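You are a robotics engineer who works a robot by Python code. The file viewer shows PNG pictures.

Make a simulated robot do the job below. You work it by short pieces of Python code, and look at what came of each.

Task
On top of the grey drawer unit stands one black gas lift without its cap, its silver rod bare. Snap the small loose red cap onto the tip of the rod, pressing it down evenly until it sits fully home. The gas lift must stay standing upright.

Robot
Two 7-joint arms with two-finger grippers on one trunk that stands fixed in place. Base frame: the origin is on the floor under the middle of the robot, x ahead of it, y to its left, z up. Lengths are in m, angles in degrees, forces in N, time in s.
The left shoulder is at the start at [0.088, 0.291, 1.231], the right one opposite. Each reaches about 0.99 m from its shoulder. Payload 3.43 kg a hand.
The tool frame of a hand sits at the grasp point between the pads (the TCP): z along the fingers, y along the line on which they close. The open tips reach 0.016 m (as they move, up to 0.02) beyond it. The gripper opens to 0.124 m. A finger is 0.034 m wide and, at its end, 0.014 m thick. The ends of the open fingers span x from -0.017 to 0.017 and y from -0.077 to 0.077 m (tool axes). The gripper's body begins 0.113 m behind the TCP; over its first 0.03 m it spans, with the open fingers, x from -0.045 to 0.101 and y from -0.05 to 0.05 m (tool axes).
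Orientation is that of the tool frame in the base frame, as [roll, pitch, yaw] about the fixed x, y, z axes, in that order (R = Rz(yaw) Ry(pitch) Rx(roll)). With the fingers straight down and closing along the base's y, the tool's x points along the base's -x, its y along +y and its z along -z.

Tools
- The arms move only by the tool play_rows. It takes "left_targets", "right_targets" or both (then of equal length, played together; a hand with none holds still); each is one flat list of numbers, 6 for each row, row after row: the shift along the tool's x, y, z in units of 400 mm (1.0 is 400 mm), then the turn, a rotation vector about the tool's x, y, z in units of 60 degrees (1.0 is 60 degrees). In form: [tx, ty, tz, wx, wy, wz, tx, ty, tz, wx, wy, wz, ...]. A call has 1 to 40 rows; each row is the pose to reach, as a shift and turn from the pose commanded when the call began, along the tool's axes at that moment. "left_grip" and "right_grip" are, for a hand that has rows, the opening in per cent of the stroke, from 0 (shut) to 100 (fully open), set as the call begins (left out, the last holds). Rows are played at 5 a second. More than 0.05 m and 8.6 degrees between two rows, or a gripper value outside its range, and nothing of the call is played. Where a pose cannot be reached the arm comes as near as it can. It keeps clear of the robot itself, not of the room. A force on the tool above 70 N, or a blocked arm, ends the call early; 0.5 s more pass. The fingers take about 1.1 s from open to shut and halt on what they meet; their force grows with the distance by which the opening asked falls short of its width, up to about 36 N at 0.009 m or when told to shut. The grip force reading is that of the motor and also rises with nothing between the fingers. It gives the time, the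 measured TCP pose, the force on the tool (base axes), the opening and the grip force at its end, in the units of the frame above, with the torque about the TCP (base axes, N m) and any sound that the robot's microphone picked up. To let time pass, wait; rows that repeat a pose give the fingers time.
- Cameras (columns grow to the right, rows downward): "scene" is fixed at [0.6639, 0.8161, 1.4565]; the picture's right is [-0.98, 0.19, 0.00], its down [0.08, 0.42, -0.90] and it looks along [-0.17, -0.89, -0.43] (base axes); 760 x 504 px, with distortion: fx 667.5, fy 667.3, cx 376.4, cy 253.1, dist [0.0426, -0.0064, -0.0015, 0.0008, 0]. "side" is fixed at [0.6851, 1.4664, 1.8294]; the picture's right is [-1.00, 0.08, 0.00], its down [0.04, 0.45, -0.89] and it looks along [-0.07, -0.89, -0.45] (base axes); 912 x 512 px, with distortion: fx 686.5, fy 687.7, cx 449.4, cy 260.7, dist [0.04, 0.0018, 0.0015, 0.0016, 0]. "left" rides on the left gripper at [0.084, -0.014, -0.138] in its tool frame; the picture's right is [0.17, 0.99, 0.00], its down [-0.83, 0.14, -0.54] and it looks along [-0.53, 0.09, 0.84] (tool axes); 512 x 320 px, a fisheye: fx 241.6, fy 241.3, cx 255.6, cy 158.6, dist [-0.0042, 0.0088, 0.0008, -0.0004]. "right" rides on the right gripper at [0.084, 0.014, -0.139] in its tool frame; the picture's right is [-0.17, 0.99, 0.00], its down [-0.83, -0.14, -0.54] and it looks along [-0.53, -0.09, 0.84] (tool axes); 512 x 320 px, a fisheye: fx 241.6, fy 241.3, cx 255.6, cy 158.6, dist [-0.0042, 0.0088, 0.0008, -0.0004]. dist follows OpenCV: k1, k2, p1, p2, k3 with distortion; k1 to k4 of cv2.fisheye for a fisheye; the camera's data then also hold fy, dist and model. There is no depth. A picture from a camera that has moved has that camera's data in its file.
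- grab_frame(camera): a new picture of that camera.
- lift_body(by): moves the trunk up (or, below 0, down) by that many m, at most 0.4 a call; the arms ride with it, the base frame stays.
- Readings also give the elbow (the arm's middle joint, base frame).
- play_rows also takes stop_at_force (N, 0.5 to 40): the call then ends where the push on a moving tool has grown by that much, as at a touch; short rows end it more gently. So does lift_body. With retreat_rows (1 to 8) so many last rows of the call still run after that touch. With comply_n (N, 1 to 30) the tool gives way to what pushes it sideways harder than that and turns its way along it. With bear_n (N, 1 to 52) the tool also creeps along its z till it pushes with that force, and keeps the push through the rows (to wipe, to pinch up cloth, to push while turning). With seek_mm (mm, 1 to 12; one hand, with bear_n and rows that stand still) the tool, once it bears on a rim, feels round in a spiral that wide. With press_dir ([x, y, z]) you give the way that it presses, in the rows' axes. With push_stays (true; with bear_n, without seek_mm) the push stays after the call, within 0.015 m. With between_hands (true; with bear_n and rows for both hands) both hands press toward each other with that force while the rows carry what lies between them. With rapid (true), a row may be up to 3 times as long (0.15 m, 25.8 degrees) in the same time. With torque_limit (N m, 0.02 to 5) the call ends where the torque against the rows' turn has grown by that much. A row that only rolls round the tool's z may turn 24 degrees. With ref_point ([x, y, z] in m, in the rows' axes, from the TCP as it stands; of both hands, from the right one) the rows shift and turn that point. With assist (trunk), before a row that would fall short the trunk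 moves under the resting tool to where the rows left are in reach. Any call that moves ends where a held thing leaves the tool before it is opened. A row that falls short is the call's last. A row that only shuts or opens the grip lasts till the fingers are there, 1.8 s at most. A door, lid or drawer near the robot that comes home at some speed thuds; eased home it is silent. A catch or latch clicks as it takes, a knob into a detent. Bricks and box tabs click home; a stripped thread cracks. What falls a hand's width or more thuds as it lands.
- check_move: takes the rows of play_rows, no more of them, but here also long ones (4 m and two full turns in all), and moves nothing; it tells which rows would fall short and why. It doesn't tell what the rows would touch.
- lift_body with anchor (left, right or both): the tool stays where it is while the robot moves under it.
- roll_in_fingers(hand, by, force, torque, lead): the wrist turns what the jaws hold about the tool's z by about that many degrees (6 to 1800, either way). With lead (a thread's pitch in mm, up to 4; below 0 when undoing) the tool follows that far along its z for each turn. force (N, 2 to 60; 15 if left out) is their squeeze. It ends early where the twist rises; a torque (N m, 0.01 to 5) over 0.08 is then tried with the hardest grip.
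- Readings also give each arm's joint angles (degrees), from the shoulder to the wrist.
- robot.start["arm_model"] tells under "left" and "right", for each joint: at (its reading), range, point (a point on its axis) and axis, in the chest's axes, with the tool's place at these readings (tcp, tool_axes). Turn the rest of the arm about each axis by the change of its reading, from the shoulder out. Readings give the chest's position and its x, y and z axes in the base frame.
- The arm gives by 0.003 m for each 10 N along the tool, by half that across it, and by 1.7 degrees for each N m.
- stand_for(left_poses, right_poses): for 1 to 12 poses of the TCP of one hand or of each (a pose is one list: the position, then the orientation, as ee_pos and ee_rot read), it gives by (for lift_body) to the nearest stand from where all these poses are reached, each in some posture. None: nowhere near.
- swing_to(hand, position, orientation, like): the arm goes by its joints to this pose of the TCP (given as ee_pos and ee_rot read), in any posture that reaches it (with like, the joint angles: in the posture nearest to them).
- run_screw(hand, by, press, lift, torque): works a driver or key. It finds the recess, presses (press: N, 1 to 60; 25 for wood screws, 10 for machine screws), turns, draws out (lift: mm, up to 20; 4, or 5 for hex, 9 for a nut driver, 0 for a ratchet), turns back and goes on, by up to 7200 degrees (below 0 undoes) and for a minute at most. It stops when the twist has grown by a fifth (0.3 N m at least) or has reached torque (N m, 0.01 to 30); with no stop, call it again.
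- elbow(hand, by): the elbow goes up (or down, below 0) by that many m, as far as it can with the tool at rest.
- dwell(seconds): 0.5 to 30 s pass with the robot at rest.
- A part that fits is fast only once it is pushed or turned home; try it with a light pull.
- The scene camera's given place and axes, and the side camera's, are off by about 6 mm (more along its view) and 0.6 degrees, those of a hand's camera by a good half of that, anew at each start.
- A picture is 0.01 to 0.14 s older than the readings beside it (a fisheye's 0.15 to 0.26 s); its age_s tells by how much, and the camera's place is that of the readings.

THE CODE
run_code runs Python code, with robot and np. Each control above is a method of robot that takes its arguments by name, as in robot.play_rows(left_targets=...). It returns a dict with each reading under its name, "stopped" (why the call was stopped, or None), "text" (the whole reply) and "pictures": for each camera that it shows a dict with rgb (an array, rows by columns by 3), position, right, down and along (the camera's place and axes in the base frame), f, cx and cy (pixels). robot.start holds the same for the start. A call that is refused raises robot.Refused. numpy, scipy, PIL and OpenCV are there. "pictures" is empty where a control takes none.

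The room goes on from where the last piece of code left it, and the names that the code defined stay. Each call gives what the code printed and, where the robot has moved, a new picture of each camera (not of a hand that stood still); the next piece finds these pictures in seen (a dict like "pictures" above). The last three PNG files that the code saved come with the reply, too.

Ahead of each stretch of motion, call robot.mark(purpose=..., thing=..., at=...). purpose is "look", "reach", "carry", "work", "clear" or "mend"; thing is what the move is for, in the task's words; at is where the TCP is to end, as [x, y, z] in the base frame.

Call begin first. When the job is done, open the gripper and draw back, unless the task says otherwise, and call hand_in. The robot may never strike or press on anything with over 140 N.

Request:
begin()

```text
The code runs in /workdir/runs/start0.
t: 0.0
left_ee_pos: [0.3973, 0.3904, 1.2012]
left_ee_rot: [-180.0, 0.0, 179.9]
left_ft_force: [0.8, 0.1, 0.7]
left_moment: [-0.01, -0.01, -0.01]
left_width: 0.124
left_grip_force: 0.1
left_joint angles: [28.4, 138.4, 29.1, 124.7, -71.7, 50.3, 148.0]
left_elbow: [0.1341, 0.5334, 1.527]
right_ee_pos: [0.4577, -0.5421, 1.0887]
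right_ee_rot: [180.0, -0.1, 179.9]
right_ft_force: [0.5, 0.1, -0.5]
right_moment: [-0.01, -0.01, 0.0]
right_width: 0.1238
right_grip_force: 0.1
right_joint angles: [17.1, 126.6, 14.0, 109.4, -73.4, 31.8, 123.5]
right_elbow: [0.176, -0.5962, 1.4511]
trunk travel left (down, up): [-0.386, 0.204]
chest position: [0.0717, -0.0009, 1.2421]
chest axes: [[0.8519, -0.0002, -0.5236], [0.0002, 1.0, 0.0], [0.5236, -0.0001, 0.8519]]
at 0 s; pictures: scene, right, left, side
```

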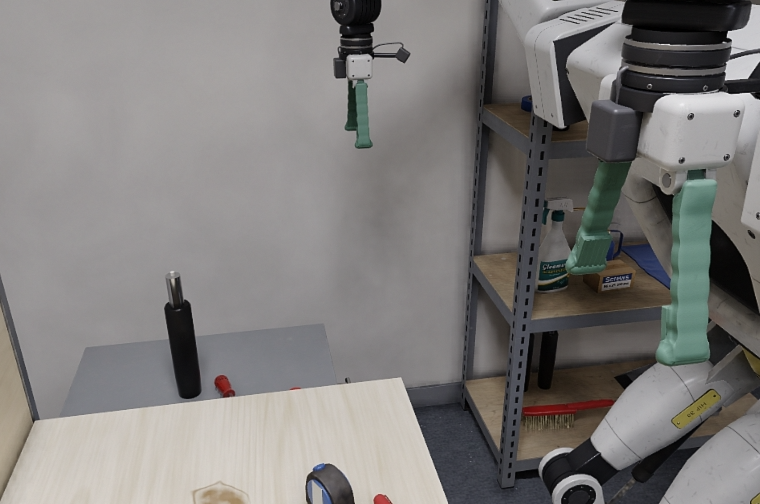

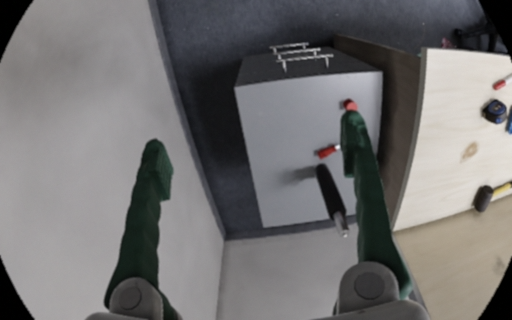

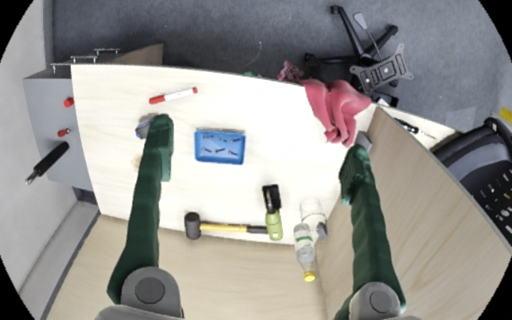

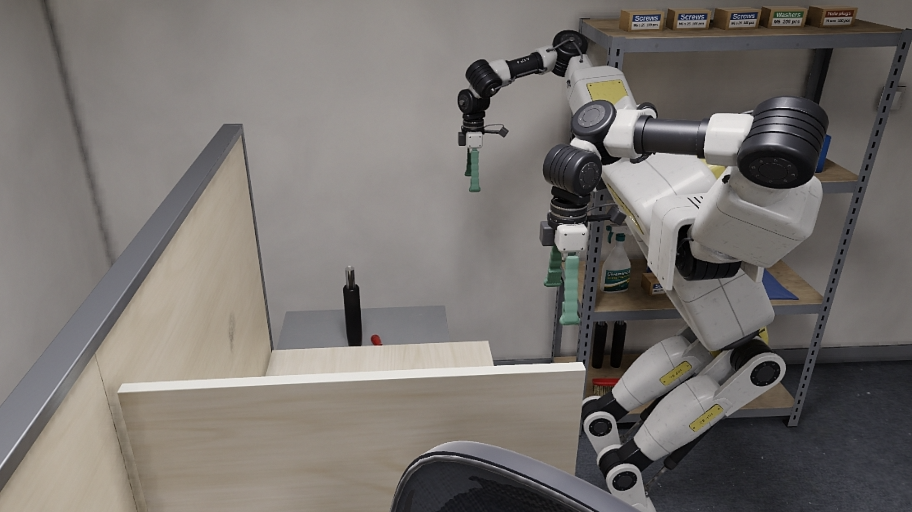

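```python
import cv2, json
from PIL import Image
S=robot.start
print(S.keys())
for k,p in S['pictures'].items():
    print(k,{a:(b if a!='rgb' else b.shape) for a,b in p.items()})
print(S['arm_model'])
def crop(p,box,s,name):
    im=Image.fromarray(p['rgb']).crop(box); im=im.resize((im.width*s,im.height*s),Image.BICUBIC); im.save(name)
P0=S['pictures']
crop(P0['scene'],(130,250,370,420),5,'a.png')
crop(P0['right'],(280,70,400,250),6,'b.png')
crop(P0['left'],(10,60,120,200),7,'c.png')
```

```text
dict_keys(['stopped', 'text', 't', 'left_ee_pos', 'left_ee_rot', 'left_ft_force', 'left_moment', 'left_width', 'left_grip_force', 'left_joint angles', 'left_elbow', 'right_ee_pos', 'right_ee_rot', 'right_ft_force', 'right_moment', 'right_width', 'right_grip_force', 'right_joint angles', 'right_elbow', 'trunk travel left (down, up)', 'chest position', 'chest axes', 'pictures', 'arm_model'])
scene {'position': array([0.6639, 0.8161, 1.4565]), 'right': array([-0.9822,  0.1877,  0.    ]), 'down': array([ 0.0804,  0.4206, -0.9037]), 'along': array([-0.1696, -0.8876, -0.4282]), 'f': 667.5, 'cx': 376.4, 'cy': 253.1, 'fy': 667.3, 'dist': array([ 0.0426, -0.0064, -0.0015,  0.0008,  0.    ]), 'model': 'radial', 'age_s': 0.045, 'rgb': (504, 760, 3)}
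right {'position': array([ 0.3731, -0.5278,  1.228 ]), 'right': array([ 1.649e-01,  9.863e-01, -2.000e-04]), 'down': array([ 0.8311, -0.1389,  0.5385]), 'along': array([ 0.5311, -0.0889, -0.8426]), 'f': 241.6, 'cx': 255.6, 'cy': 158.6, 'fy': 241.3, 'dist': array([-0.0042,  0.0088,  0.0008, -0.0004]), 'model': 'fisheye', 'age_s': 0.219, 'rgb': (320, 512, 3)}
left {'position': array([0.3152, 0.3781, 1.3399]), 'right': array([-1.658e-01,  9.862e-01, -4.000e-04]), 'down': array([0.8306, 0.1399, 0.5389]), 'along': array([ 0.5316,  0.089 , -0.8423]), 'f': 241.6, 'cx': 255.6, 'cy': 158.6, 'fy': 241.3, 'dist': array([-0.0042,  0.0088,  0.0008, -0.0004]), 'model': 'fisheye', 'age_s': 0.212, 'rgb': (320, 512, 3)}
side {'position': array([0.6851, 1.4664, 1.8294]), 'right': array([-0.997 ,  0.0779,  0.    ]), 'down': array([ 0.0352,  0.4505, -0.8921]), 'along': array([-0.0695, -0.8894, -0.4519]), 'f': 686.5, 'cx': 449.4, 'cy': 260.7, 'fy': 687.7, 'dist': array([0.04  , 0.0018, 0.0015, 0.0016, 0.    ]), 'model': 'radial', 'age_s': 0.089, 'rgb': (512, 912, 3)}
{'left': {'at': [28.36, 138.41, 29.09, 124.71, -71.69, 50.31, 147.99], 'range': [[-66.0, 170.0], [-23.0, 147.0], [-147.0, 147.0], [2.0, 144.0], [-84.0, 84.0], [-115.0, 115.0], [-172.0, 172.0]], 'point': [[0.02, 0.216, 0.0], [0.02, 0.291, 0.0], [-0.021, 0.3676, 0.076], [-0.0969, 0.5347, 0.2757], [0.0997, 0.3595, 0.3608], [0.1712, 0.3922, 0.3445], [0.2, 0.3922, 0.2977]], 'axis': [[0.0, -1.0, 0.0], [0.88, 0.0, 0.475], [0.3552, -0.6638, -0.6581], [0.7034, 0.6535, -0.2796], [-0.0586, -0.3386, -0.9391], [-0.4516, 0.8479, -0.2776], [-0.5235, 0.0002, 0.852]], 'slides': [False, False, False, False, False, False, False], 'tcp': [0.2994, 0.3922, 0.1358], 'tool_axes': [[-0.852, -0.0001, -0.5235], [0.0, 1.0, -0.0002], [0.5235, -0.0002, -0.852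]]}, 'right': {'at': [17.14, 126.65, 14.01, 109.41, -73.38, 31.82, 123.49], 'range': [[-66.0, 170.0], [-23.0, 147.0], [-147.0, 147.0], [2.0, 144.0], [-84.0, 84.0], [-115.0, 115.0], [-172.0, 172.0]], 'point': [[0.02, -0.2161, 0.0], [0.02, -0.291, 0.0], [-0.0003, -0.3836, 0.0658], [-0.0198, -0.5951, 0.2346], [0.2258, -0.507, 0.3271], [0.2815, -0.5423, 0.2812], [0.3103, -0.5423, 0.2343]], 'axis': [[0.0, -1.0, 0.0], [-0.9556, 0.0, -0.2948], [-0.1759, -0.8023, 0.5704], [-0.4607, 0.5791, 0.6726], [0.1232, -0.7087, 0.6947], [0.7105, 0.5517, 0.4368], [0.5237, 0.0, -0.8519]], 'slides': [False, False, False, False, False, False, False], 'tcp': [0.4098, -0.5423, 0.0725], 'tool_axes': [[-0.8519, 0.0002, -0.5237], [0.0001, 1.0, 0.0001], [0.5237, 0.0, -0.8519]]}}
at 0 s; pictures: a.png, b.png, c.png
```

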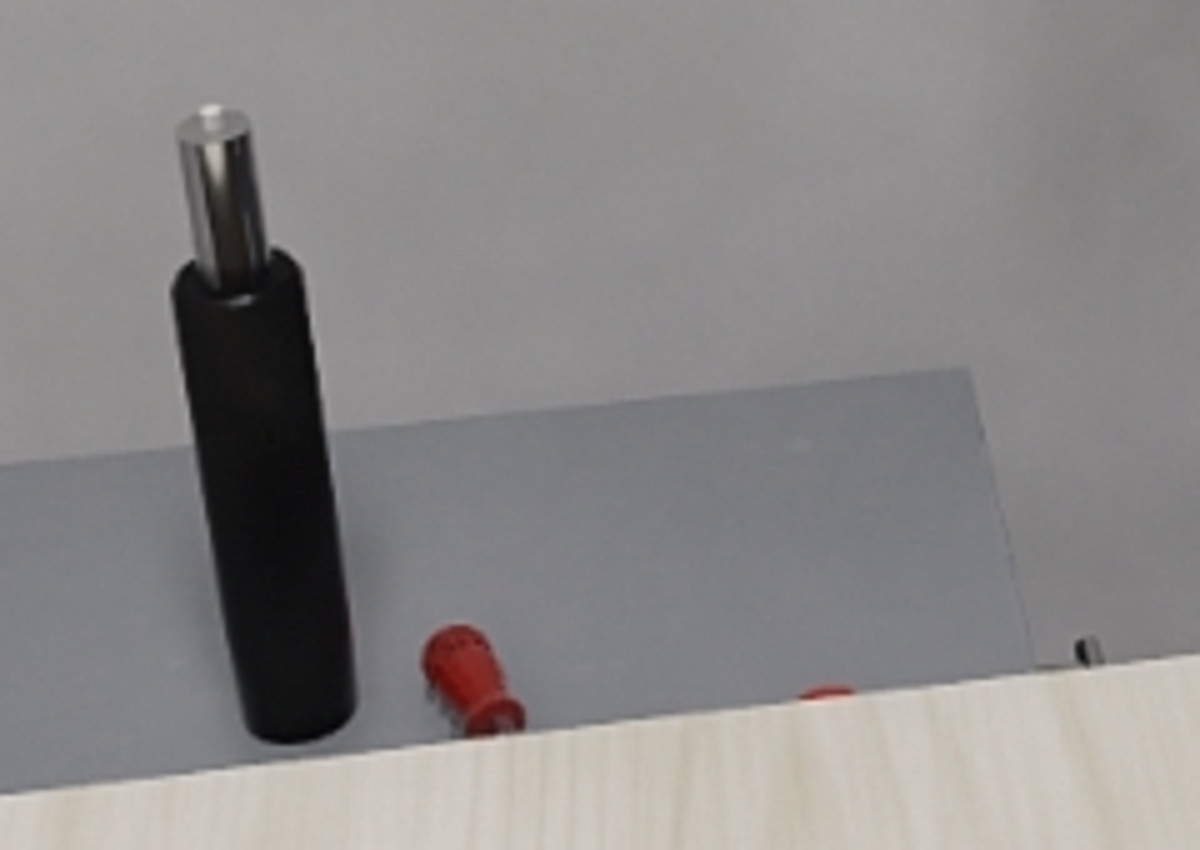

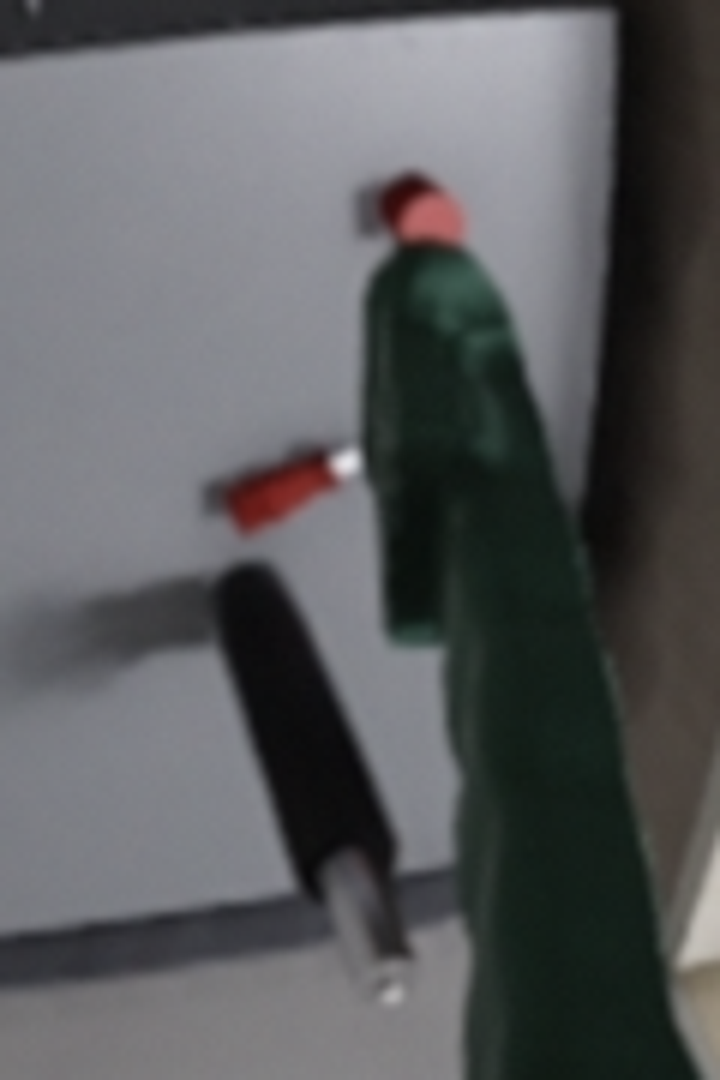

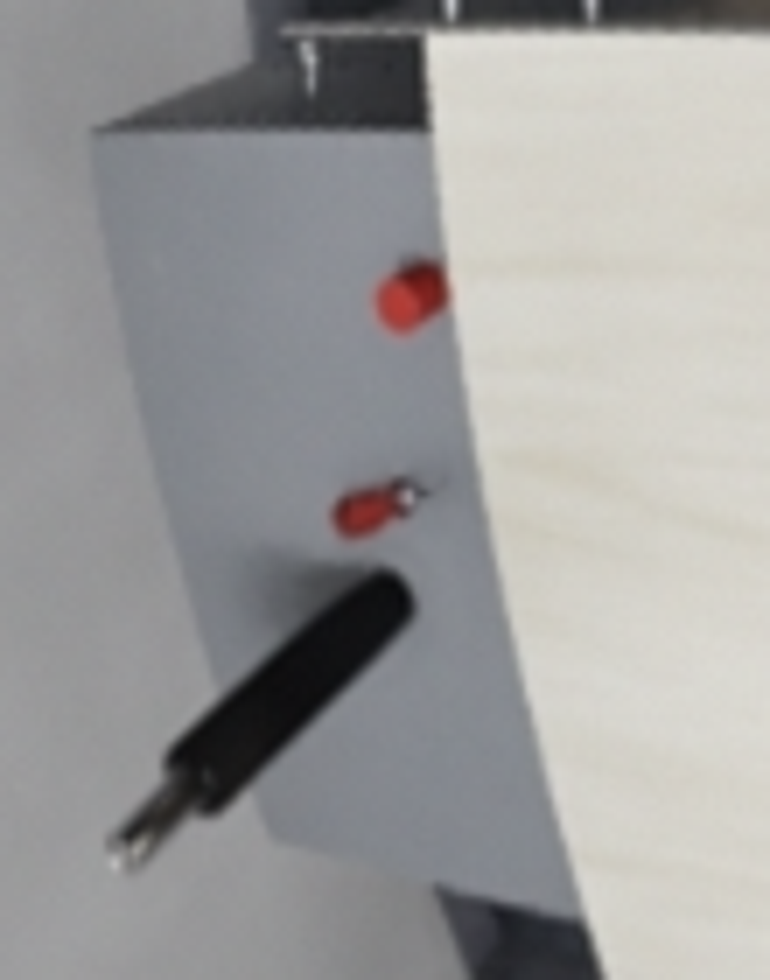

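```python
from scipy.spatial.transform import Rotation as Rot
from scipy.optimize import least_squares
def Kof(p): return np.array([[p['f'],0,p['cx']],[0,p.get('fy',p['f']),p['cy']],[0,0,1.]])
def Rof(p):
    R=np.array([p['right'],p['down'],p['along']]).T
    u,s,vt=np.linalg.svd(R); return u@vt
def ray(p,uv):
    uv=np.array(uv,float).reshape(1,1,2)
    if p['model']=='fisheye':
        x=(uv[0,0,0]-p['cx'])/p['f']; y=(uv[0,0,1]-p['cy'])/p['fy']; td=np.hypot(x,y); th=td; k=p['dist']
        for i in range(20): th=td/(1+k[0]*th**2+k[1]*th**4+k[2]*th**6+k[3]*th**8)
        d=np.array([np.sin(th)*x/td,np.sin(th)*y/td,np.cos(th)])
    else:
        n=cv2.undistortPoints(uv,Kof(p),np.array(p['dist']))[0,0]; d=np.array([n[0],n[1],1.]); d/=np.linalg.norm(d)
    return np.array(p['position']),Rof(p)@d
def proj(p,X):
    X=np.atleast_2d(np.array(X,float)); c=(X-p['position'])@Rof(p)
    if p['model']=='fisheye':
        r=np.hypot(c[:,0],c[:,1]); th=np.arctan2(r,c[:,2]); k=p['dist']
        td=th*(1+k[0]*th**2+k[1]*th**4+k[2]*th**6+k[3]*th**8)
        return np.c_[p['cx']+p['f']*td*c[:,0]/r,p['cy']+p['fy']*td*c[:,1]/r]
    return cv2.projectPoints(c,np.zeros(3),np.zeros(3),Kof(p),np.array(p['dist']))[0][:,0]
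def tri(obs):
    A=np.zeros((3,3));b=np.zeros(3)
    for p,uv in obs:
        o,d=ray(p,uv);M=np.eye(3)-np.outer(d,d);A+=M;b+=M@o
    X=np.linalg.solve(A,b)
    return X,[np.round(proj(p,X)[0]-uv,1) for p,uv in obs]
def onz(p,uv,z):
    o,d=ray(p,uv);return o+d*(z-o[2])/d[2]
np.set_printoptions(precision=4,suppress=True)
sc,ri,le,si=P0['scene'],P0['right'],P0['left'],P0['side']
def u(box,s,x,y): return (box[0]+(x+.5)/s-.5,box[1]+(y+.5)/s-.5)
A=lambda x,y:u((130,250),5,x,y);B=lambda x,y:u((280,70),6,x,y);C=lambda x,y:u((10,60),7,x,y)
print('rod top',tri([(sc,A(213,126)),(ri,B(387,982)),(le,C(126,850)),(si,(349.5,268))]))
print('cap top',tri([(sc,A(826,697)),(ri,B(432,218)),(le,C(399,303))]))
print('base',tri([(sc,A(301,712)),(ri,B(246,590)),(le,C(385,600))]))
print('corner',tri([(sc,A(968,368)),(ri,(235,87)),(le,C(93,131)),(si,(445,305.5))]))
print('desk corner',tri([(sc,(401,377.5)),(ri,(427,48)),(le,C(427,35)),(si,(488,341))]))
print('desk corner2',tri([(sc,(35,420)),(ri,(394,231)),(le,(101,214)),(si,(271,351))]))
crop(si,(320,250,420,360),8,'a.png')
```

```text
rod top (array([ 0.842 , -0.387 ,  0.8709]), [array([-4.1, -2.3]), array([ 1.1, -1.1]), array([-0.9, -1.3]), array([0.1, 1.2])])
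cap top (array([ 0.6257, -0.2993,  0.6294]), [array([-3.4,  0.2]), array([1. , 0.4]), array([-0.4, -2.1])])
base (array([ 0.8424, -0.3884,  0.5962]), [array([-4.5, -3.2]), array([0.8, 0. ]), array([ 0.7, -2.5])])
corner (array([ 0.5371, -0.6079,  0.5944]), [array([-4.4, -1.6]), array([ 1.3, -0.4]), array([-0.8, -1.8]), array([0.4, 1.4])])
desk corner (array([ 0.4471, -0.1452,  0.7488]), [array([-6.4, -2.5]), array([1.2, 0.2]), array([ 0.4, -2.7]), array([1. , 1.3])])
desk corner2 (array([ 1.0509, -0.1449,  0.7515]), [array([-5.9, -3.6]), array([ 0.7, -0.4]), array([ 0.1, -2. ]), array([0.4, 0.3])])
at 0 s; pictures: a.png
```

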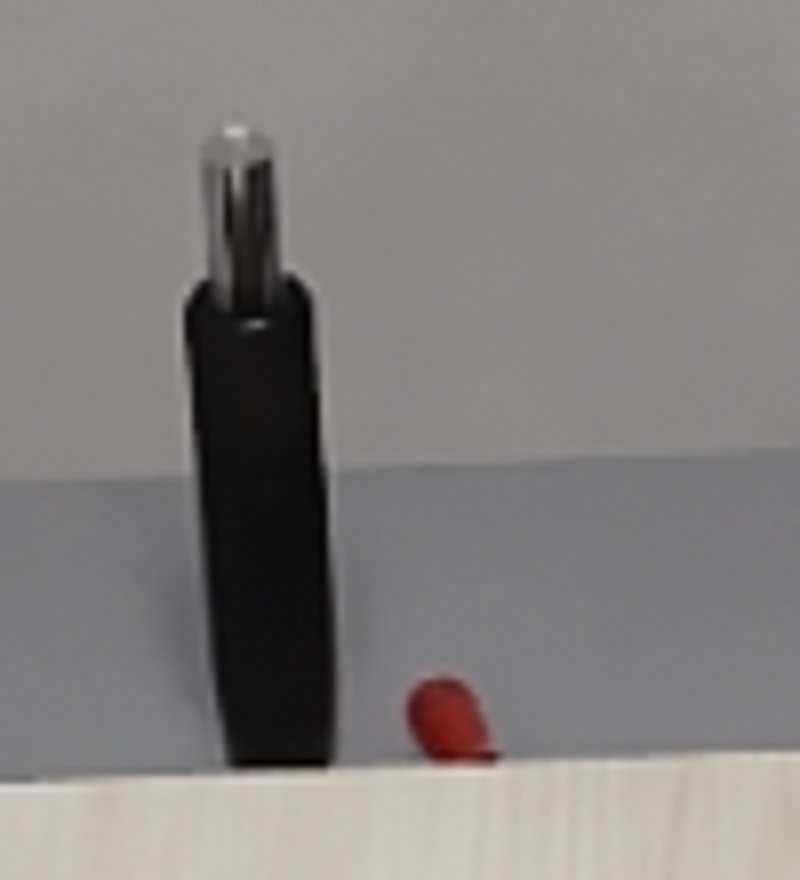

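```python
def Rm(rpy): return Rot.from_euler('xyz',rpy,degrees=True).as_matrix()
RD=Rm([180,0,180])
def rows(p0,R0,poses):
    out=[]
    for p,R in poses:
        out+=list(R0.T@(np.array(p)-p0)/0.4)+list(np.degrees(Rot.from_matrix(R0.T@R).as_rotvec())/60)
    return [float(v) for v in out]
p0=np.array(S['right_ee_pos']);R0=Rm(S['right_ee_rot'])
r=robot.check_move(right_targets=rows(p0,R0,[([.626,-.299,.72],RD),([.626,-.299,.62],RD),([.66,-.31,.92],RD),([.842,-.387,.93],RD),([.842,-.387,.86],RD)]))
print(r['text'])
print(robot.stand_for(right_poses=[[.626,-.299,.62,180,0,180],[.842,-.387,.93,180,0,180],[.842,-.387,.86,180,0,180]])['text'])
def toolR(z,y):
    z=np.array(z,float);z/=np.linalg.norm(z);y=np.array(y,float);y-=z*(y@z);y/=np.linalg.norm(y);return np.c_[np.cross(y,z),y,z]
for zz in [(1,-1,0),(1,-1,-.4)]:
  for sg in (1,-1):
    R=toolR(zz,(sg,sg,0));e=Rot.from_matrix(R).as_euler('xyz',degrees=True)
    try: print(R[:,0],robot.stand_for(left_poses=[[.842,-.387,.78,*map(float,e)]],right_poses=[[.842,-.387,.93,180,0,180],[.842,-.387,.86,180,0,180]])['text'])
    except Exception as ex: print(ex)
```

```text
right hand would fall short: row 1, 2, 3, 4, 5 (row 1: joint 1, 2 at its end (1 is at the shoulder); short by 0.025 m and 0.0 degrees; the last pose is in reach with the trunk moved by -0.1 m; with assist the robot looks for a place from which the rows are in reach)
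by: None
[ 0.  0. -1.] by: None
[0. 0. 1.] by: None
[-0.1925  0.1925 -0.9623] by: None
[ 0.1925 -0.1925  0.9623] by: None
at 0 s; pictures: scene, side
```

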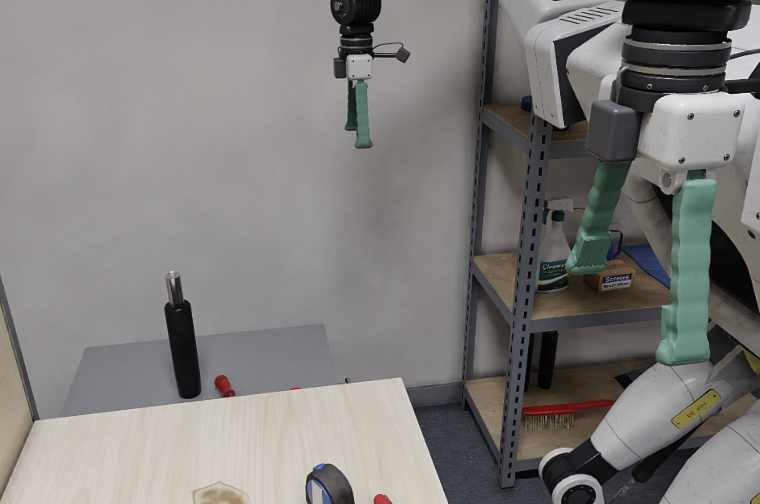

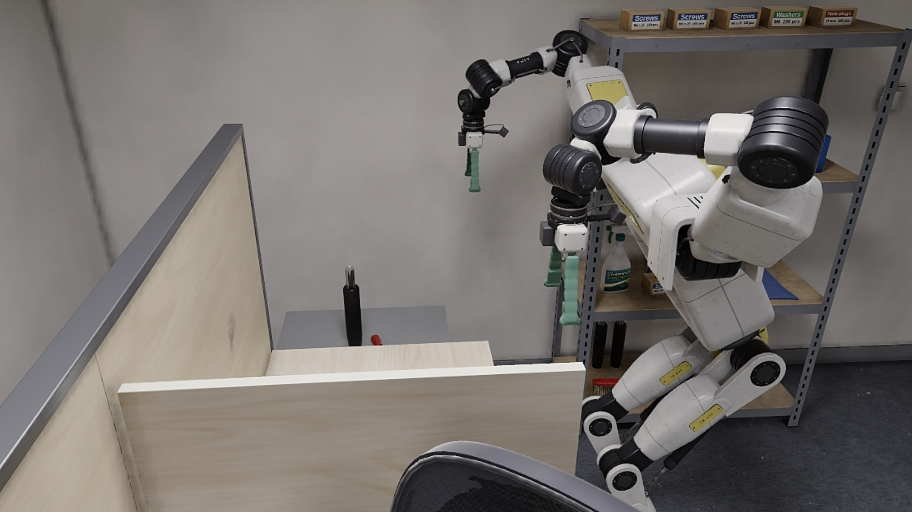

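```python
import warnings; warnings.filterwarnings('ignore')
def Rt(tilt,yaw=0): # fingers leaning forward by tilt
    return Rot.from_euler('z',yaw,degrees=True).as_matrix()@Rot.from_euler('y',-tilt,degrees=True).as_matrix()@RD
def pose(p,R): return [float(v) for v in list(p)+list(Rot.from_matrix(R).as_euler('xyz',degrees=True))]
print(Rt(20)[:,2])
for t in (0,10,20,30,45):
    ps=[[.626,-.299,.62],[.842,-.387,.92],[.842,-.387,.86]]
    print(t,[robot.stand_for(right_poses=[pose(p,Rt(t))])['text'] for p in ps],robot.stand_for(right_poses=[pose(p,Rt(t)) for p in ps])['text'])
for zz in [(1,-1,0),(1,-1,-.4),(1,-1,-.8)]:
  for sg in (1,-1):
    R=toolR(zz,(sg,sg,0))
    print(zz,sg,robot.stand_for(left_poses=[pose([.842,-.387,.78],R)])['text'])
```

```text
[ 0.342   0.     -0.9397]
0 ['by: -0.1', 'by: None', 'by: None'] by: None
10 ['by: -0.1', 'by: -0.1', 'by: -0.3'] by: -0.1
20 ['by: 0.0', 'by: -0.2', 'by: -0.3'] by: -0.2
30 ['by: 0.0', 'by: -0.2', 'by: -0.2'] by: -0.2
45 ['by: 0.0', 'by: -0.1', 'by: -0.1'] by: -0.1
(1, -1, 0) 1 by: None
(1, -1, 0) -1 by: None
(1, -1, -0.4) 1 by: None
(1, -1, -0.4) -1 by: None
(1, -1, -0.8) 1 by: None
(1, -1, -0.8) -1 by: None
at 0 s; pictures: scene, side
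```

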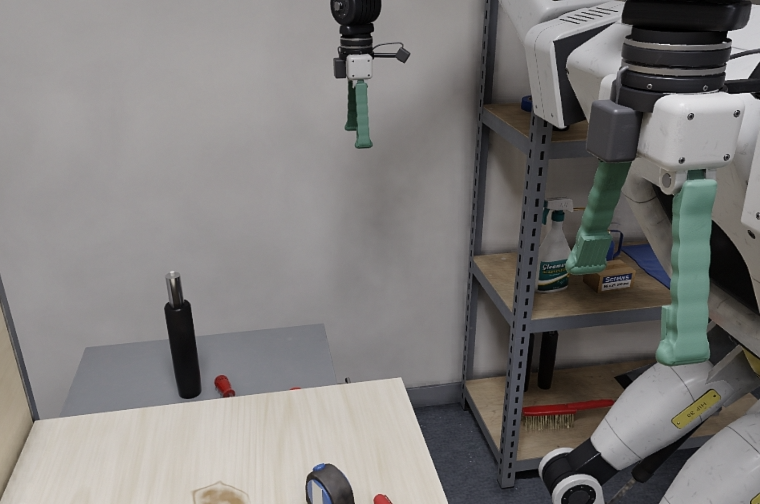

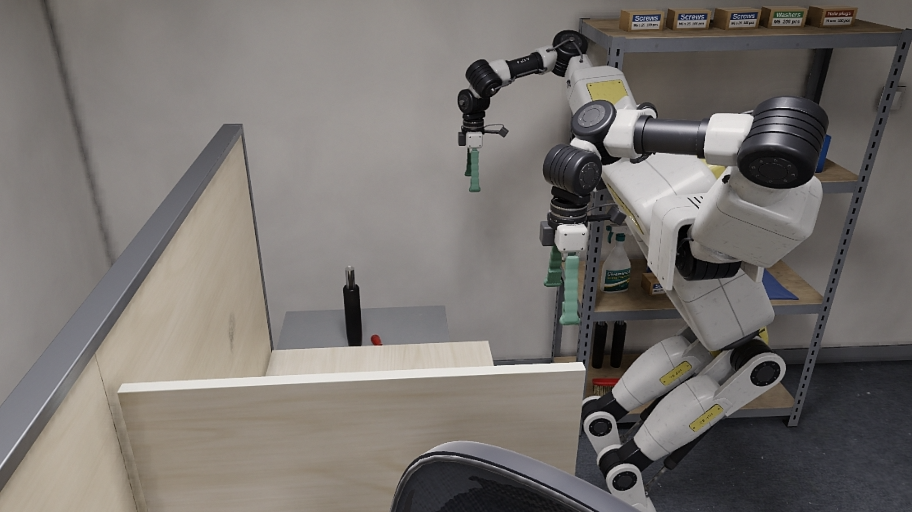

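```python
robot.mark(purpose="reach",thing="small loose red cap",at=[0.458,-0.542,0.889])
r=robot.lift_body(by=-0.2);print(r['text'])
```

```text
t: 3.1
left_ee_pos: [0.3984, 0.3924, 1.0017]
left_ee_rot: [-180.0, -0.1, 179.8]
left_ft_force: [0.6, 0.4, -0.5]
left_moment: [0.02, -0.04, -0.02]
left_width: 0.124
left_grip_force: 0.1
left_joint angles: [45.1, 135.9, 28.1, 131.5, -72.5, 52.5, 150.6]
left_elbow: [0.1415, 0.5462, 1.3216]
right_ee_pos: [0.4574, -0.5425, 0.8902]
right_ee_rot: [180.0, -0.2, 179.9]
right_ft_force: [-0.2, 0.2, 0.3]
right_moment: [0.02, 0.01, -0.02]
right_width: 0.1238
right_grip_force: 0.1
right_joint angles: [35.5, 121.3, 11.5, 116.5, -79.1, 29.7, 124.2]
right_elbow: [0.1809, -0.6152, 1.2354]
trunk travel left (down, up): [-0.186, 0.404]
chest position: [0.1143, -0.0, 1.0464]
chest axes: [[0.7522, 0.0, -0.6589], [0.0, 1.0, -0.0001], [0.6589, 0.0, 0.7522]]
at 3 s; pictures: scene, right, left, side
```

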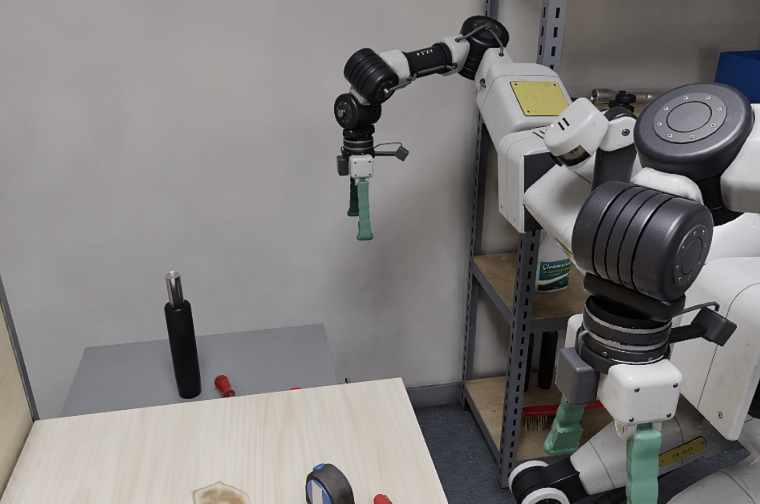

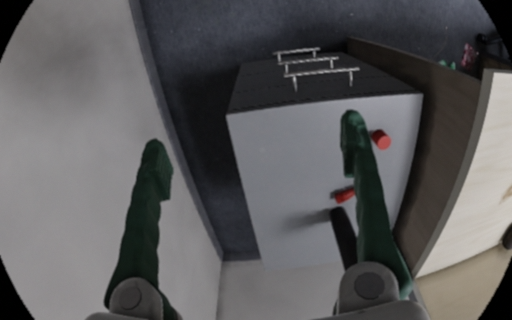

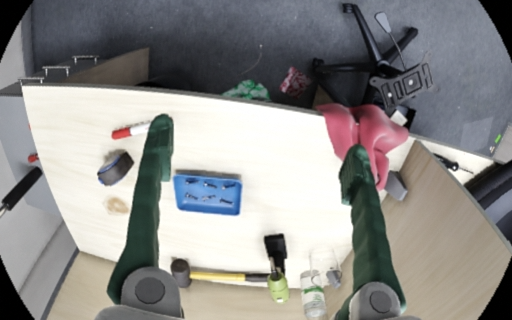

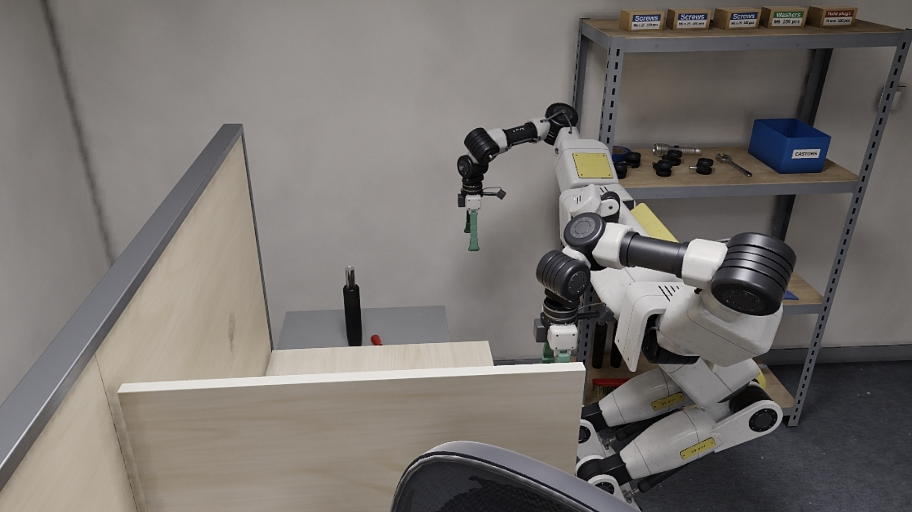

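```python
P1=dict(seen); st=r
p0=np.array(r['right_ee_pos']);R0=Rm(r['right_ee_rot'])
for t in (20,25,30,35,45):
  for yaw in (0,15):
    R=Rt(t,yaw)
    c=robot.check_move(right_targets=rows(p0,R0,[([.59,-.299,.69],R),([.626,-.299,.62],R),([.66,-.31,.92],R),([.845,-.387,.93],R),([.855,-.387,.85],R)]))
    print(t,yaw,c['text'])
print(tri([(ri,B(432,218)),(le,C(399,303)),(P1['right'],(384,142))]))
```

```text
20 0 right hand would fall short: row 4, 5 (row 4: joint 2, 5 at its end (1 is at the shoulder); short by 0.041 m and 0.0 degrees; another posture of the arm reaches the last pose; with assist the robot looks for a place from which the rows are in reach)
20 15 right hand would fall short: row 4, 5 (row 4: joint 2, 5 at its end (1 is at the shoulder); short by 0.031 m and 0.0 degrees; another posture of the arm reaches the last pose; with assist the robot looks for a place from which the rows are in reach)
25 0 right hand would fall short: row 4 (row 4: joint 2, 5 at its end (1 is at the shoulder); short by 0.005 m and 0.0 degrees; another posture of the arm reaches the last pose; with assist the robot looks for a place from which the rows are in reach)
25 15 every row is in reach
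30 0 every row is in reach
30 15 every row is in reach
35 0 every row is in reach
35 15 every row is in reach
45 0 every row is in reach
45 15 every row is in reach
(array([ 0.6306, -0.3002,  0.626 ]), [array([0.3, 1.6]), array([ 0.1, -1.2]), array([-0. ,  0.1])])
at 3 s; pictures: scene, side
```

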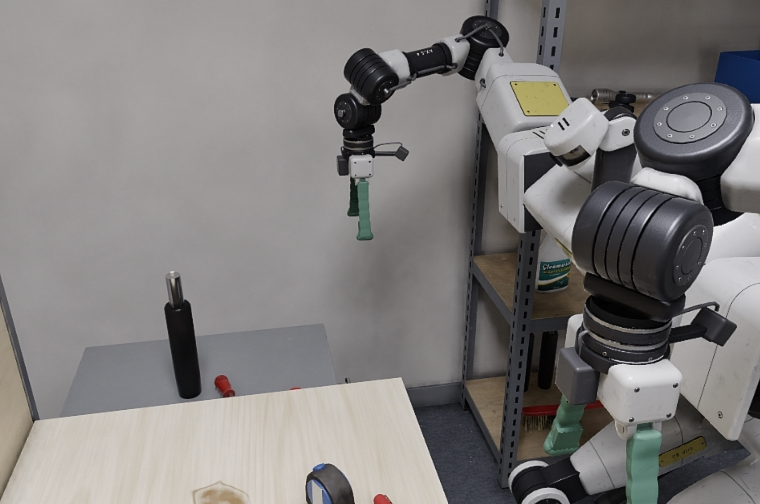

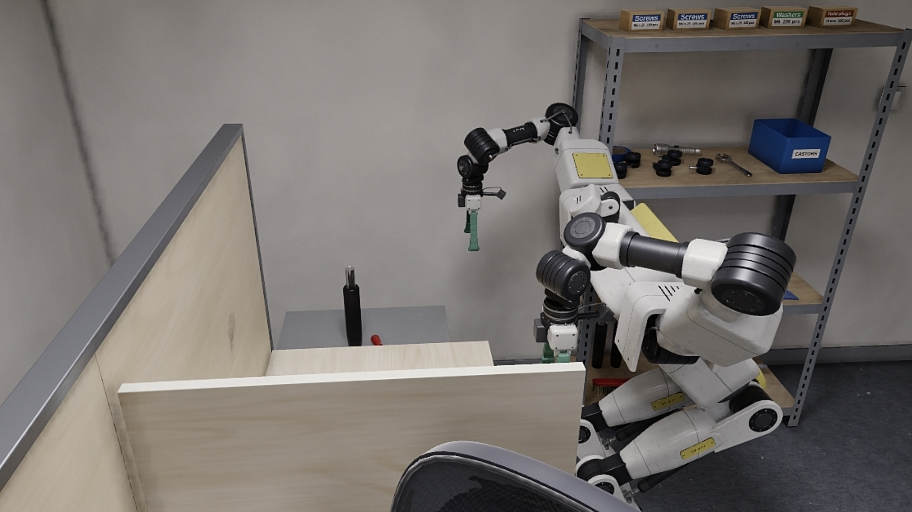

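```python
print('wall',onz(ri,(222,240),0),onz(ri,(160,30),0),onz(sc,(430,405),0))
print('shelf posts',onz(sc,(507,487),0),onz(sc,(466,407),0),onz(si,(793,427),0))
print('shelf top corner',tri([(P1['scene'],(520,328)),(P1['side'],(598,312))]))
for y in (-.7,-.8,-.9,-1.0):
    o,d=ray(si,(620,38));print(o+d*(y-o[1])/d[1])
```

```text
wall [ 1.8804 -1.058   0.    ] [ 0.3026 -1.0079  0.    ] [ 0.1351 -0.97    0.    ]
shelf posts [ 0.0124 -0.5643  0.    ] [ 0.017  -0.9369  0.    ] [-0.8369 -0.5824 -0.    ]
shelf top corner (array([-0.0379, -0.6927,  0.4773]), [array([ 1.2, -5.9]), array([-1.1,  4.3])])
[-0.0121 -0.7     1.4781]
[-0.0443 -0.8     1.4619]
[-0.0765 -0.9     1.4457]
[-0.1087 -1.      1.4295]
at 3 s; pictures: none, as the robot has not moved
```

```python
from scipy.spatial.transform import Slerp
cmd={'p':p0.copy(),'R':R0.copy()}
RG=Rt(35)
def path(p,R,n,via=None):
    a=cmd['p'];p=np.array(p,float);sl=Slerp([0,1],Rot.from_matrix([cmd['R'],R]));out=[]
    for i in range(1,n+1):
        t=i/n;s=t*t*(3-2*t)
        pts=[a]+[np.array(v,float) for v in (via or [])]+[p]
        while len(pts)>1: pts=[(1-s)*x+s*y for x,y in zip(pts[:-1],pts[1:])]
        out.append((pts[0],sl(min(s,1)).as_matrix()))
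    return out
def show(r):
    print('stopped:',r['stopped']);print('\n'.join(l for l in r['text'].split('\n') if not l.startswith('left') and not l.startswith('chest axes')))
def play(poses,**kw):
    global st
    r=robot.play_rows(right_targets=rows(cmd['p'],cmd['R'],poses),**kw)
    cmd['p'],cmd['R']=np.array(poses[-1][0],float),poses[-1][1];st=r;show(r);return r
T=[.59,-.300,.685]
ps=path(T,RG,14,via=[[.54,-.34,.78]])
c=robot.check_move(right_targets=rows(cmd['p'],cmd['R'],ps));print(c['text'])
if 'every row' in c['text']:
    robot.mark(purpose="reach",thing="small loose red cap",at=T)
    play(ps,right_grip=55)
```

```text
every row is in reach
stopped: None
t: 6.4
right_ee_pos: [0.5922, -0.2992, 0.6838]
right_ee_rot: [-179.7, 35.3, -179.8]
right_ft_force: [0.3, 0.0, -0.3]
right_moment: [-0.02, 0.0, -0.01]
right_width: 0.0686
right_grip_force: 0.1
right_joint angles: [-29.7, 135.8, 47.7, 133.2, -52.9, -43.6, 168.3]
right_elbow: [0.4117, -0.5427, 1.1068]
right joints allow a turn about the tool's z of: [0.0, -340.0]
trunk travel left (down, up): [-0.186, 0.404]
chest position: [0.1172, 0.0007, 1.0456]
at 6 s; pictures: scene, right, side
```

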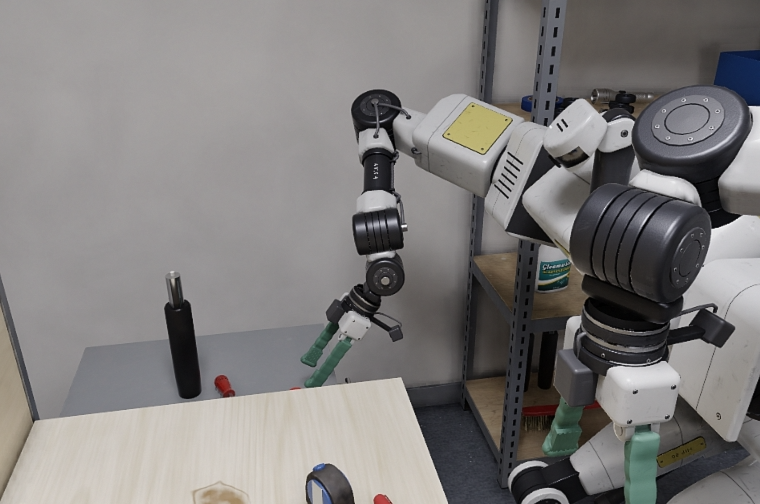

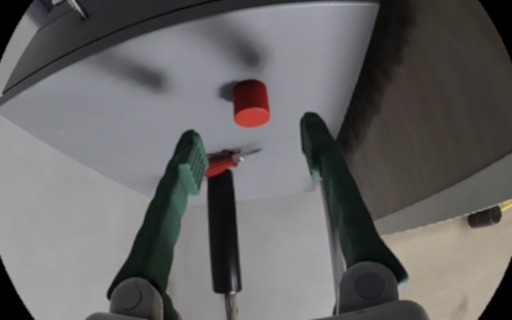

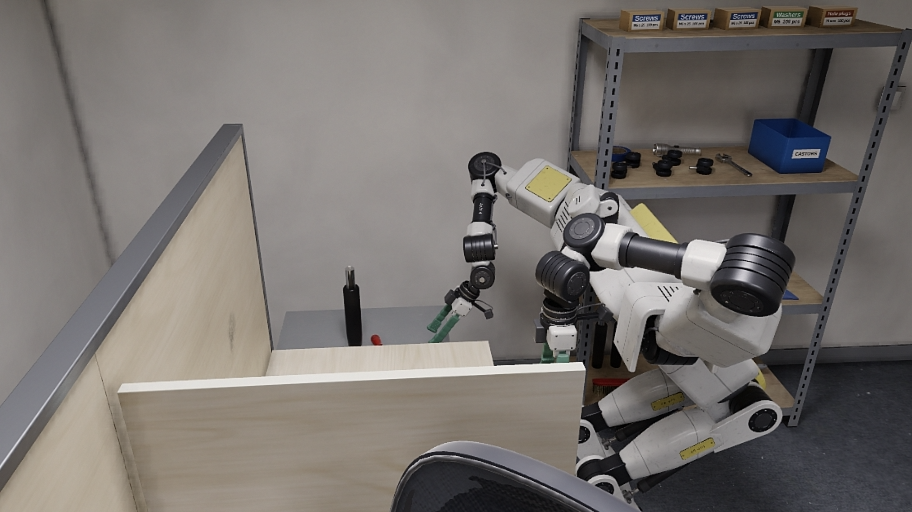

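```python
def grab(cam,n=3):
    ims=[]
    for i in range(n):
        g=robot.grab_frame(camera=cam);p=g['pictures'][cam];ims.append(p['rgb'].astype(float))
    p=dict(p);p['f32']=np.mean(ims,0);p['rgb']=np.clip(p['f32']+.5,0,255).astype(np.uint8);p['g']={k:v for k,v in g.items() if k!='pictures'};return p
h2=grab('right');print(h2['g'],h2['position'],seen['right']['position'])
s2=grab('scene')
crop(h2,(215,65,295,145),11,'a.png')
crop(P1['right'],(355,115,410,165),14,'b.png')
```

```text
{'stopped': None, 'text': 'taken', 'taken': ''} [ 0.4432 -0.2856  0.7507] [ 0.4432 -0.2856  0.7507]
at 6 s; pictures: a.png, b.png
```

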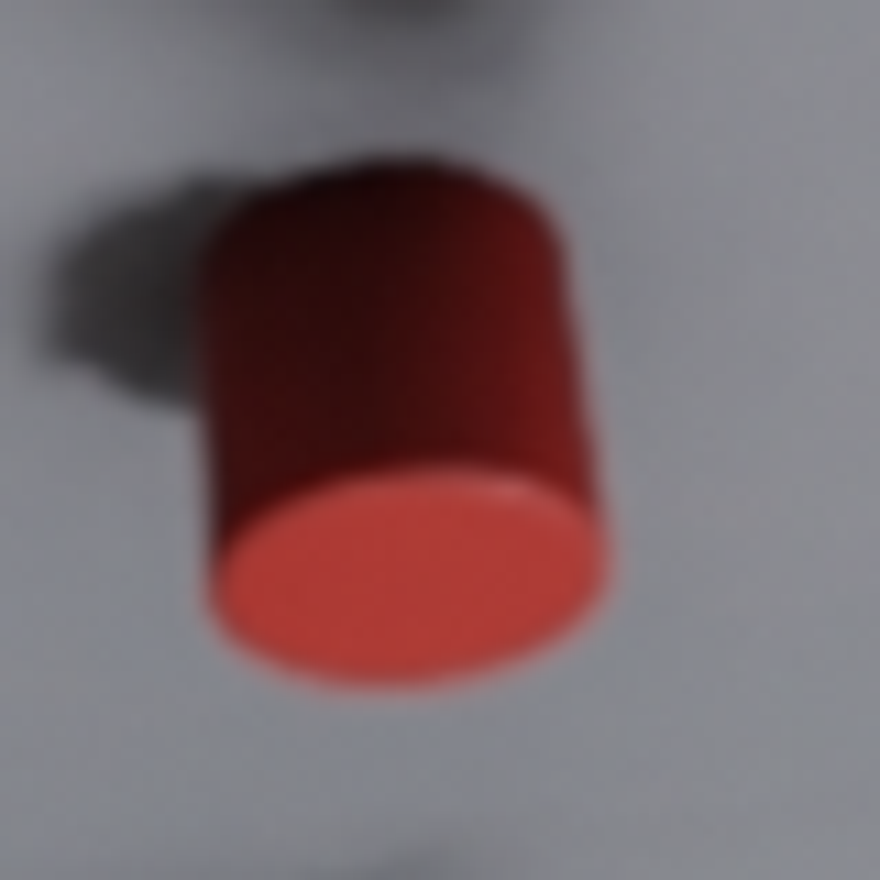

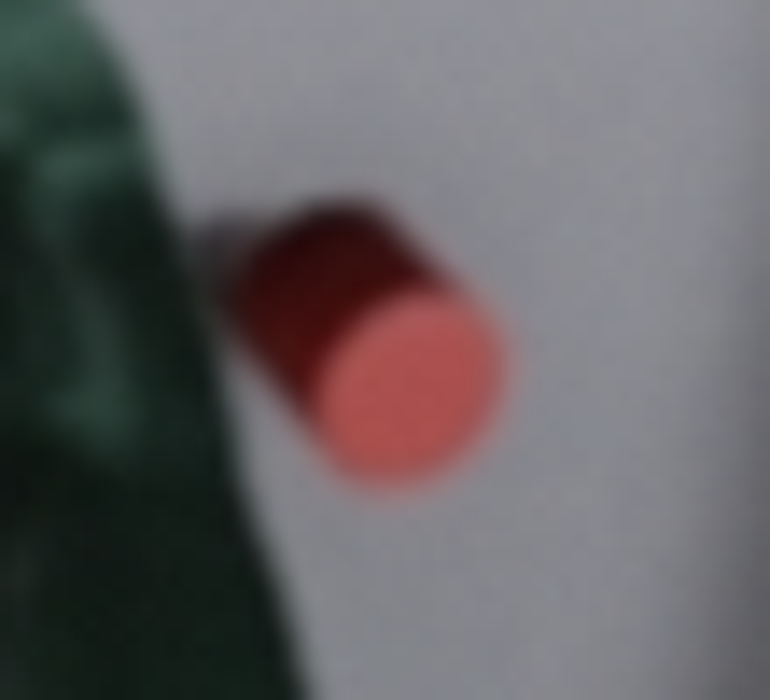

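```python
D=lambda x,y:u((215,65),11,x,y);E=lambda x,y:u((355,115),14,x,y)
h1=P1['right']
print(tri([(ri,B(432,218)),(h1,E(411,391)),(h2,D(410,580))]))
print(tri([(ri,B(432,218)),(h1,E(411,391)),(h2,D(410,580)),(le,C(399,303))]))
ang=np.linspace(0,2*np.pi,120,endpoint=False)
def circ(c,r,ax=(0,0,1)):
    ax=np.array(ax,float);ax/=np.linalg.norm(ax);e1=np.cross([0,1,0],ax);e1/=np.linalg.norm(e1);e2=np.cross(ax,e1)
    return np.array(c)+r*(np.outer(np.cos(ang),e1)+np.outer(np.sin(ang),e2))
from scipy.spatial import ConvexHull
def hull(q): return q[ConvexHull(q).vertices]
def sd(poly,pts):
    eq=ConvexHull(poly).equations;return (np.array(pts)@eq[:,:2].T+eq[:,2]).max(1)
top2=[D(*q) for q in [(212,595),(260,520),(350,474),(450,465),(550,485),(612,560),(570,630),(480,678),(380,693),(270,668)]]
sil2=[D(*q) for q in [(300,176),(400,153),(500,178),(560,240),(580,380),(598,490),(208,480),(200,300)]]
top1=[E(*q) for q in [(316,410),(350,330),(430,292),(490,315),(510,370),(475,452),(390,494),(335,470)]]
sil1=[E(*q) for q in [(340,195),(390,212),(440,265),(280,395),(240,335),(280,215)]]
def f(v):
    x,y,zt,h,r=v;o=[]
    for p,t,s in((h2,top2,sil2),(h1,top1,sil1)):
        a=proj(p,circ([x,y,zt],r));b=proj(p,circ([x,y,zt-h],r));o+=[sd(a,t),sd(np.r_[a,b],s)]
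    return np.concatenate(o)
q=least_squares(f,[.63,-.3,.63,.035,.016],x_scale=.001);print(q.x,np.round(q.fun,1))
print('corner',tri([(ri,(235,87)),(h1,(226,115)),(h2,(0,105))]),tri([(ri,(382.5,72)),(h1,(422,94)),(h2,(379,4))]))
def overlay(p,box,s,polys,name,gamma=1):
    im=Image.fromarray((255*(p['rgb']/255.)**gamma).astype(np.uint8)).crop(box);im=np.array(im.resize((im.width*s,im.height*s),Image.BICUBIC))
    cols=[(0,255,0),(0,255,255),(255,255,0),(255,0,255),(80,80,255),(255,255,255)]
    for i,P in enumerate(polys):
        uv=(proj(p,P)+.5-np.array(box[:2]))*s-.5
        cv2.polylines(im,[np.round(uv*16).astype(np.int32)],True,cols[i%6],1,cv2.LINE_AA,4)
    Image.fromarray(im).save(name)
pe=np.array(st['right_ee_pos']);Re=Rm(st['right_ee_rot']);w=st['right_width']/2
pads=[pe+np.array([[x,sg*w,z] for x,z in[(-.017,-.018),(.017,-.018),(.017,.018),(-.017,.018)]])@Re.T for sg in(1,-1)]
overlay(h2,(150,70,360,220),5,pads,'a.png',.7)
```

```text
(array([ 0.624 , -0.3044,  0.6354]), [array([0.1, 0.8]), array([ 0.6, -0.7]), array([-1.6, -0.7])])
(array([ 0.6305, -0.3016,  0.6287]), [array([0.2, 2. ]), array([0.1, 0.2]), array([ 1.9, -3.5]), array([-0.6, -1. ])])
[ 0.6277 -0.3034  0.6343  0.0324  0.0165] [-0.3 -0.3  0.4  0.3  0.4  0.1  0.   0.5  0.8  0.4 -0.4  0.2 -0.2 -0.2
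 -0.4 -0.2 -0.5 -0.6  0.5  0.9  0.5 -0.  -0.3 -0.3 -0.   0.2  0.4 -0.1
 -0.2 -0.1 -0.1  0.8]
corner (array([ 0.5398, -0.6142,  0.5892]), [array([-0.6,  0.4]), array([ 1.1, -0.1]), array([-0.5, -0.4])]) (array([ 0.5427, -0.1897,  0.5949]), [array([-0.1,  0.1]), array([0.7, 0.3]), array([-1.3, -1.4])])
at 6 s; pictures: a.png
```

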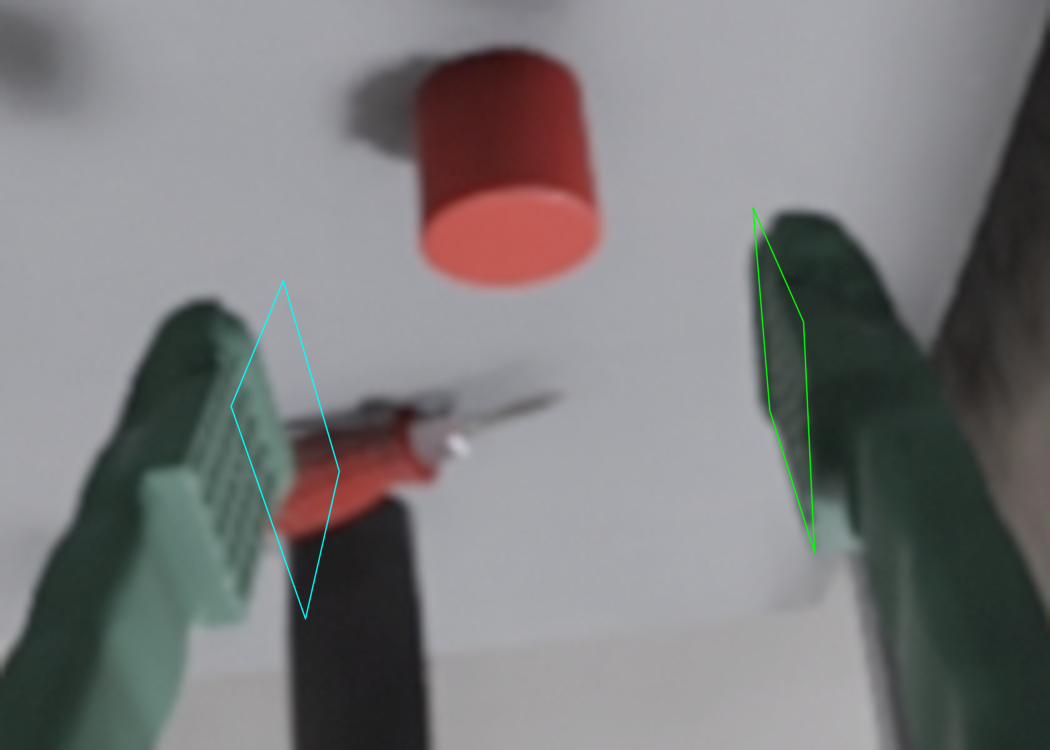

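```python
h2['st']=st
def meas(): return np.array(st['right_ee_pos']),Rm(st['right_ee_rot'])
T=np.array([.630,-.3005,.629])
pe,Re=meas()
ps=path(cmd['p']+T-pe,RG,7)
c=robot.check_move(right_targets=rows(cmd['p'],cmd['R'],ps));print(c['text'])
if 'every row' in c['text']:
    robot.mark(purpose="reach",thing="small loose red cap",at=T.tolist())
    play(ps)
    h3=grab('right');h3['st']=st
    overlay(h3,(150,70,360,220),5,[],'a.png',.7)
```

```text
every row is in reach
stopped: None
t: 8.3
right_ee_pos: [0.6286, -0.3015, 0.6297]
right_ee_rot: [179.9, 35.2, -180.0]
right_ft_force: [0.2, -0.1, 0.1]
right_moment: [-0.01, -0.02, -0.02]
right_width: 0.0686
right_grip_force: 0.1
right_joint angles: [-40.6, 134.7, 50.9, 122.0, -43.0, -44.5, 153.8]
right_elbow: [0.4189, -0.5474, 1.0571]
right joints allow a turn about the tool's z of: [20.0, -330.0]
trunk travel left (down, up): [-0.186, 0.404]
chest position: [0.1148, -0.0002, 1.0448]
at 8 s; pictures: scene, right, side, a.png
```

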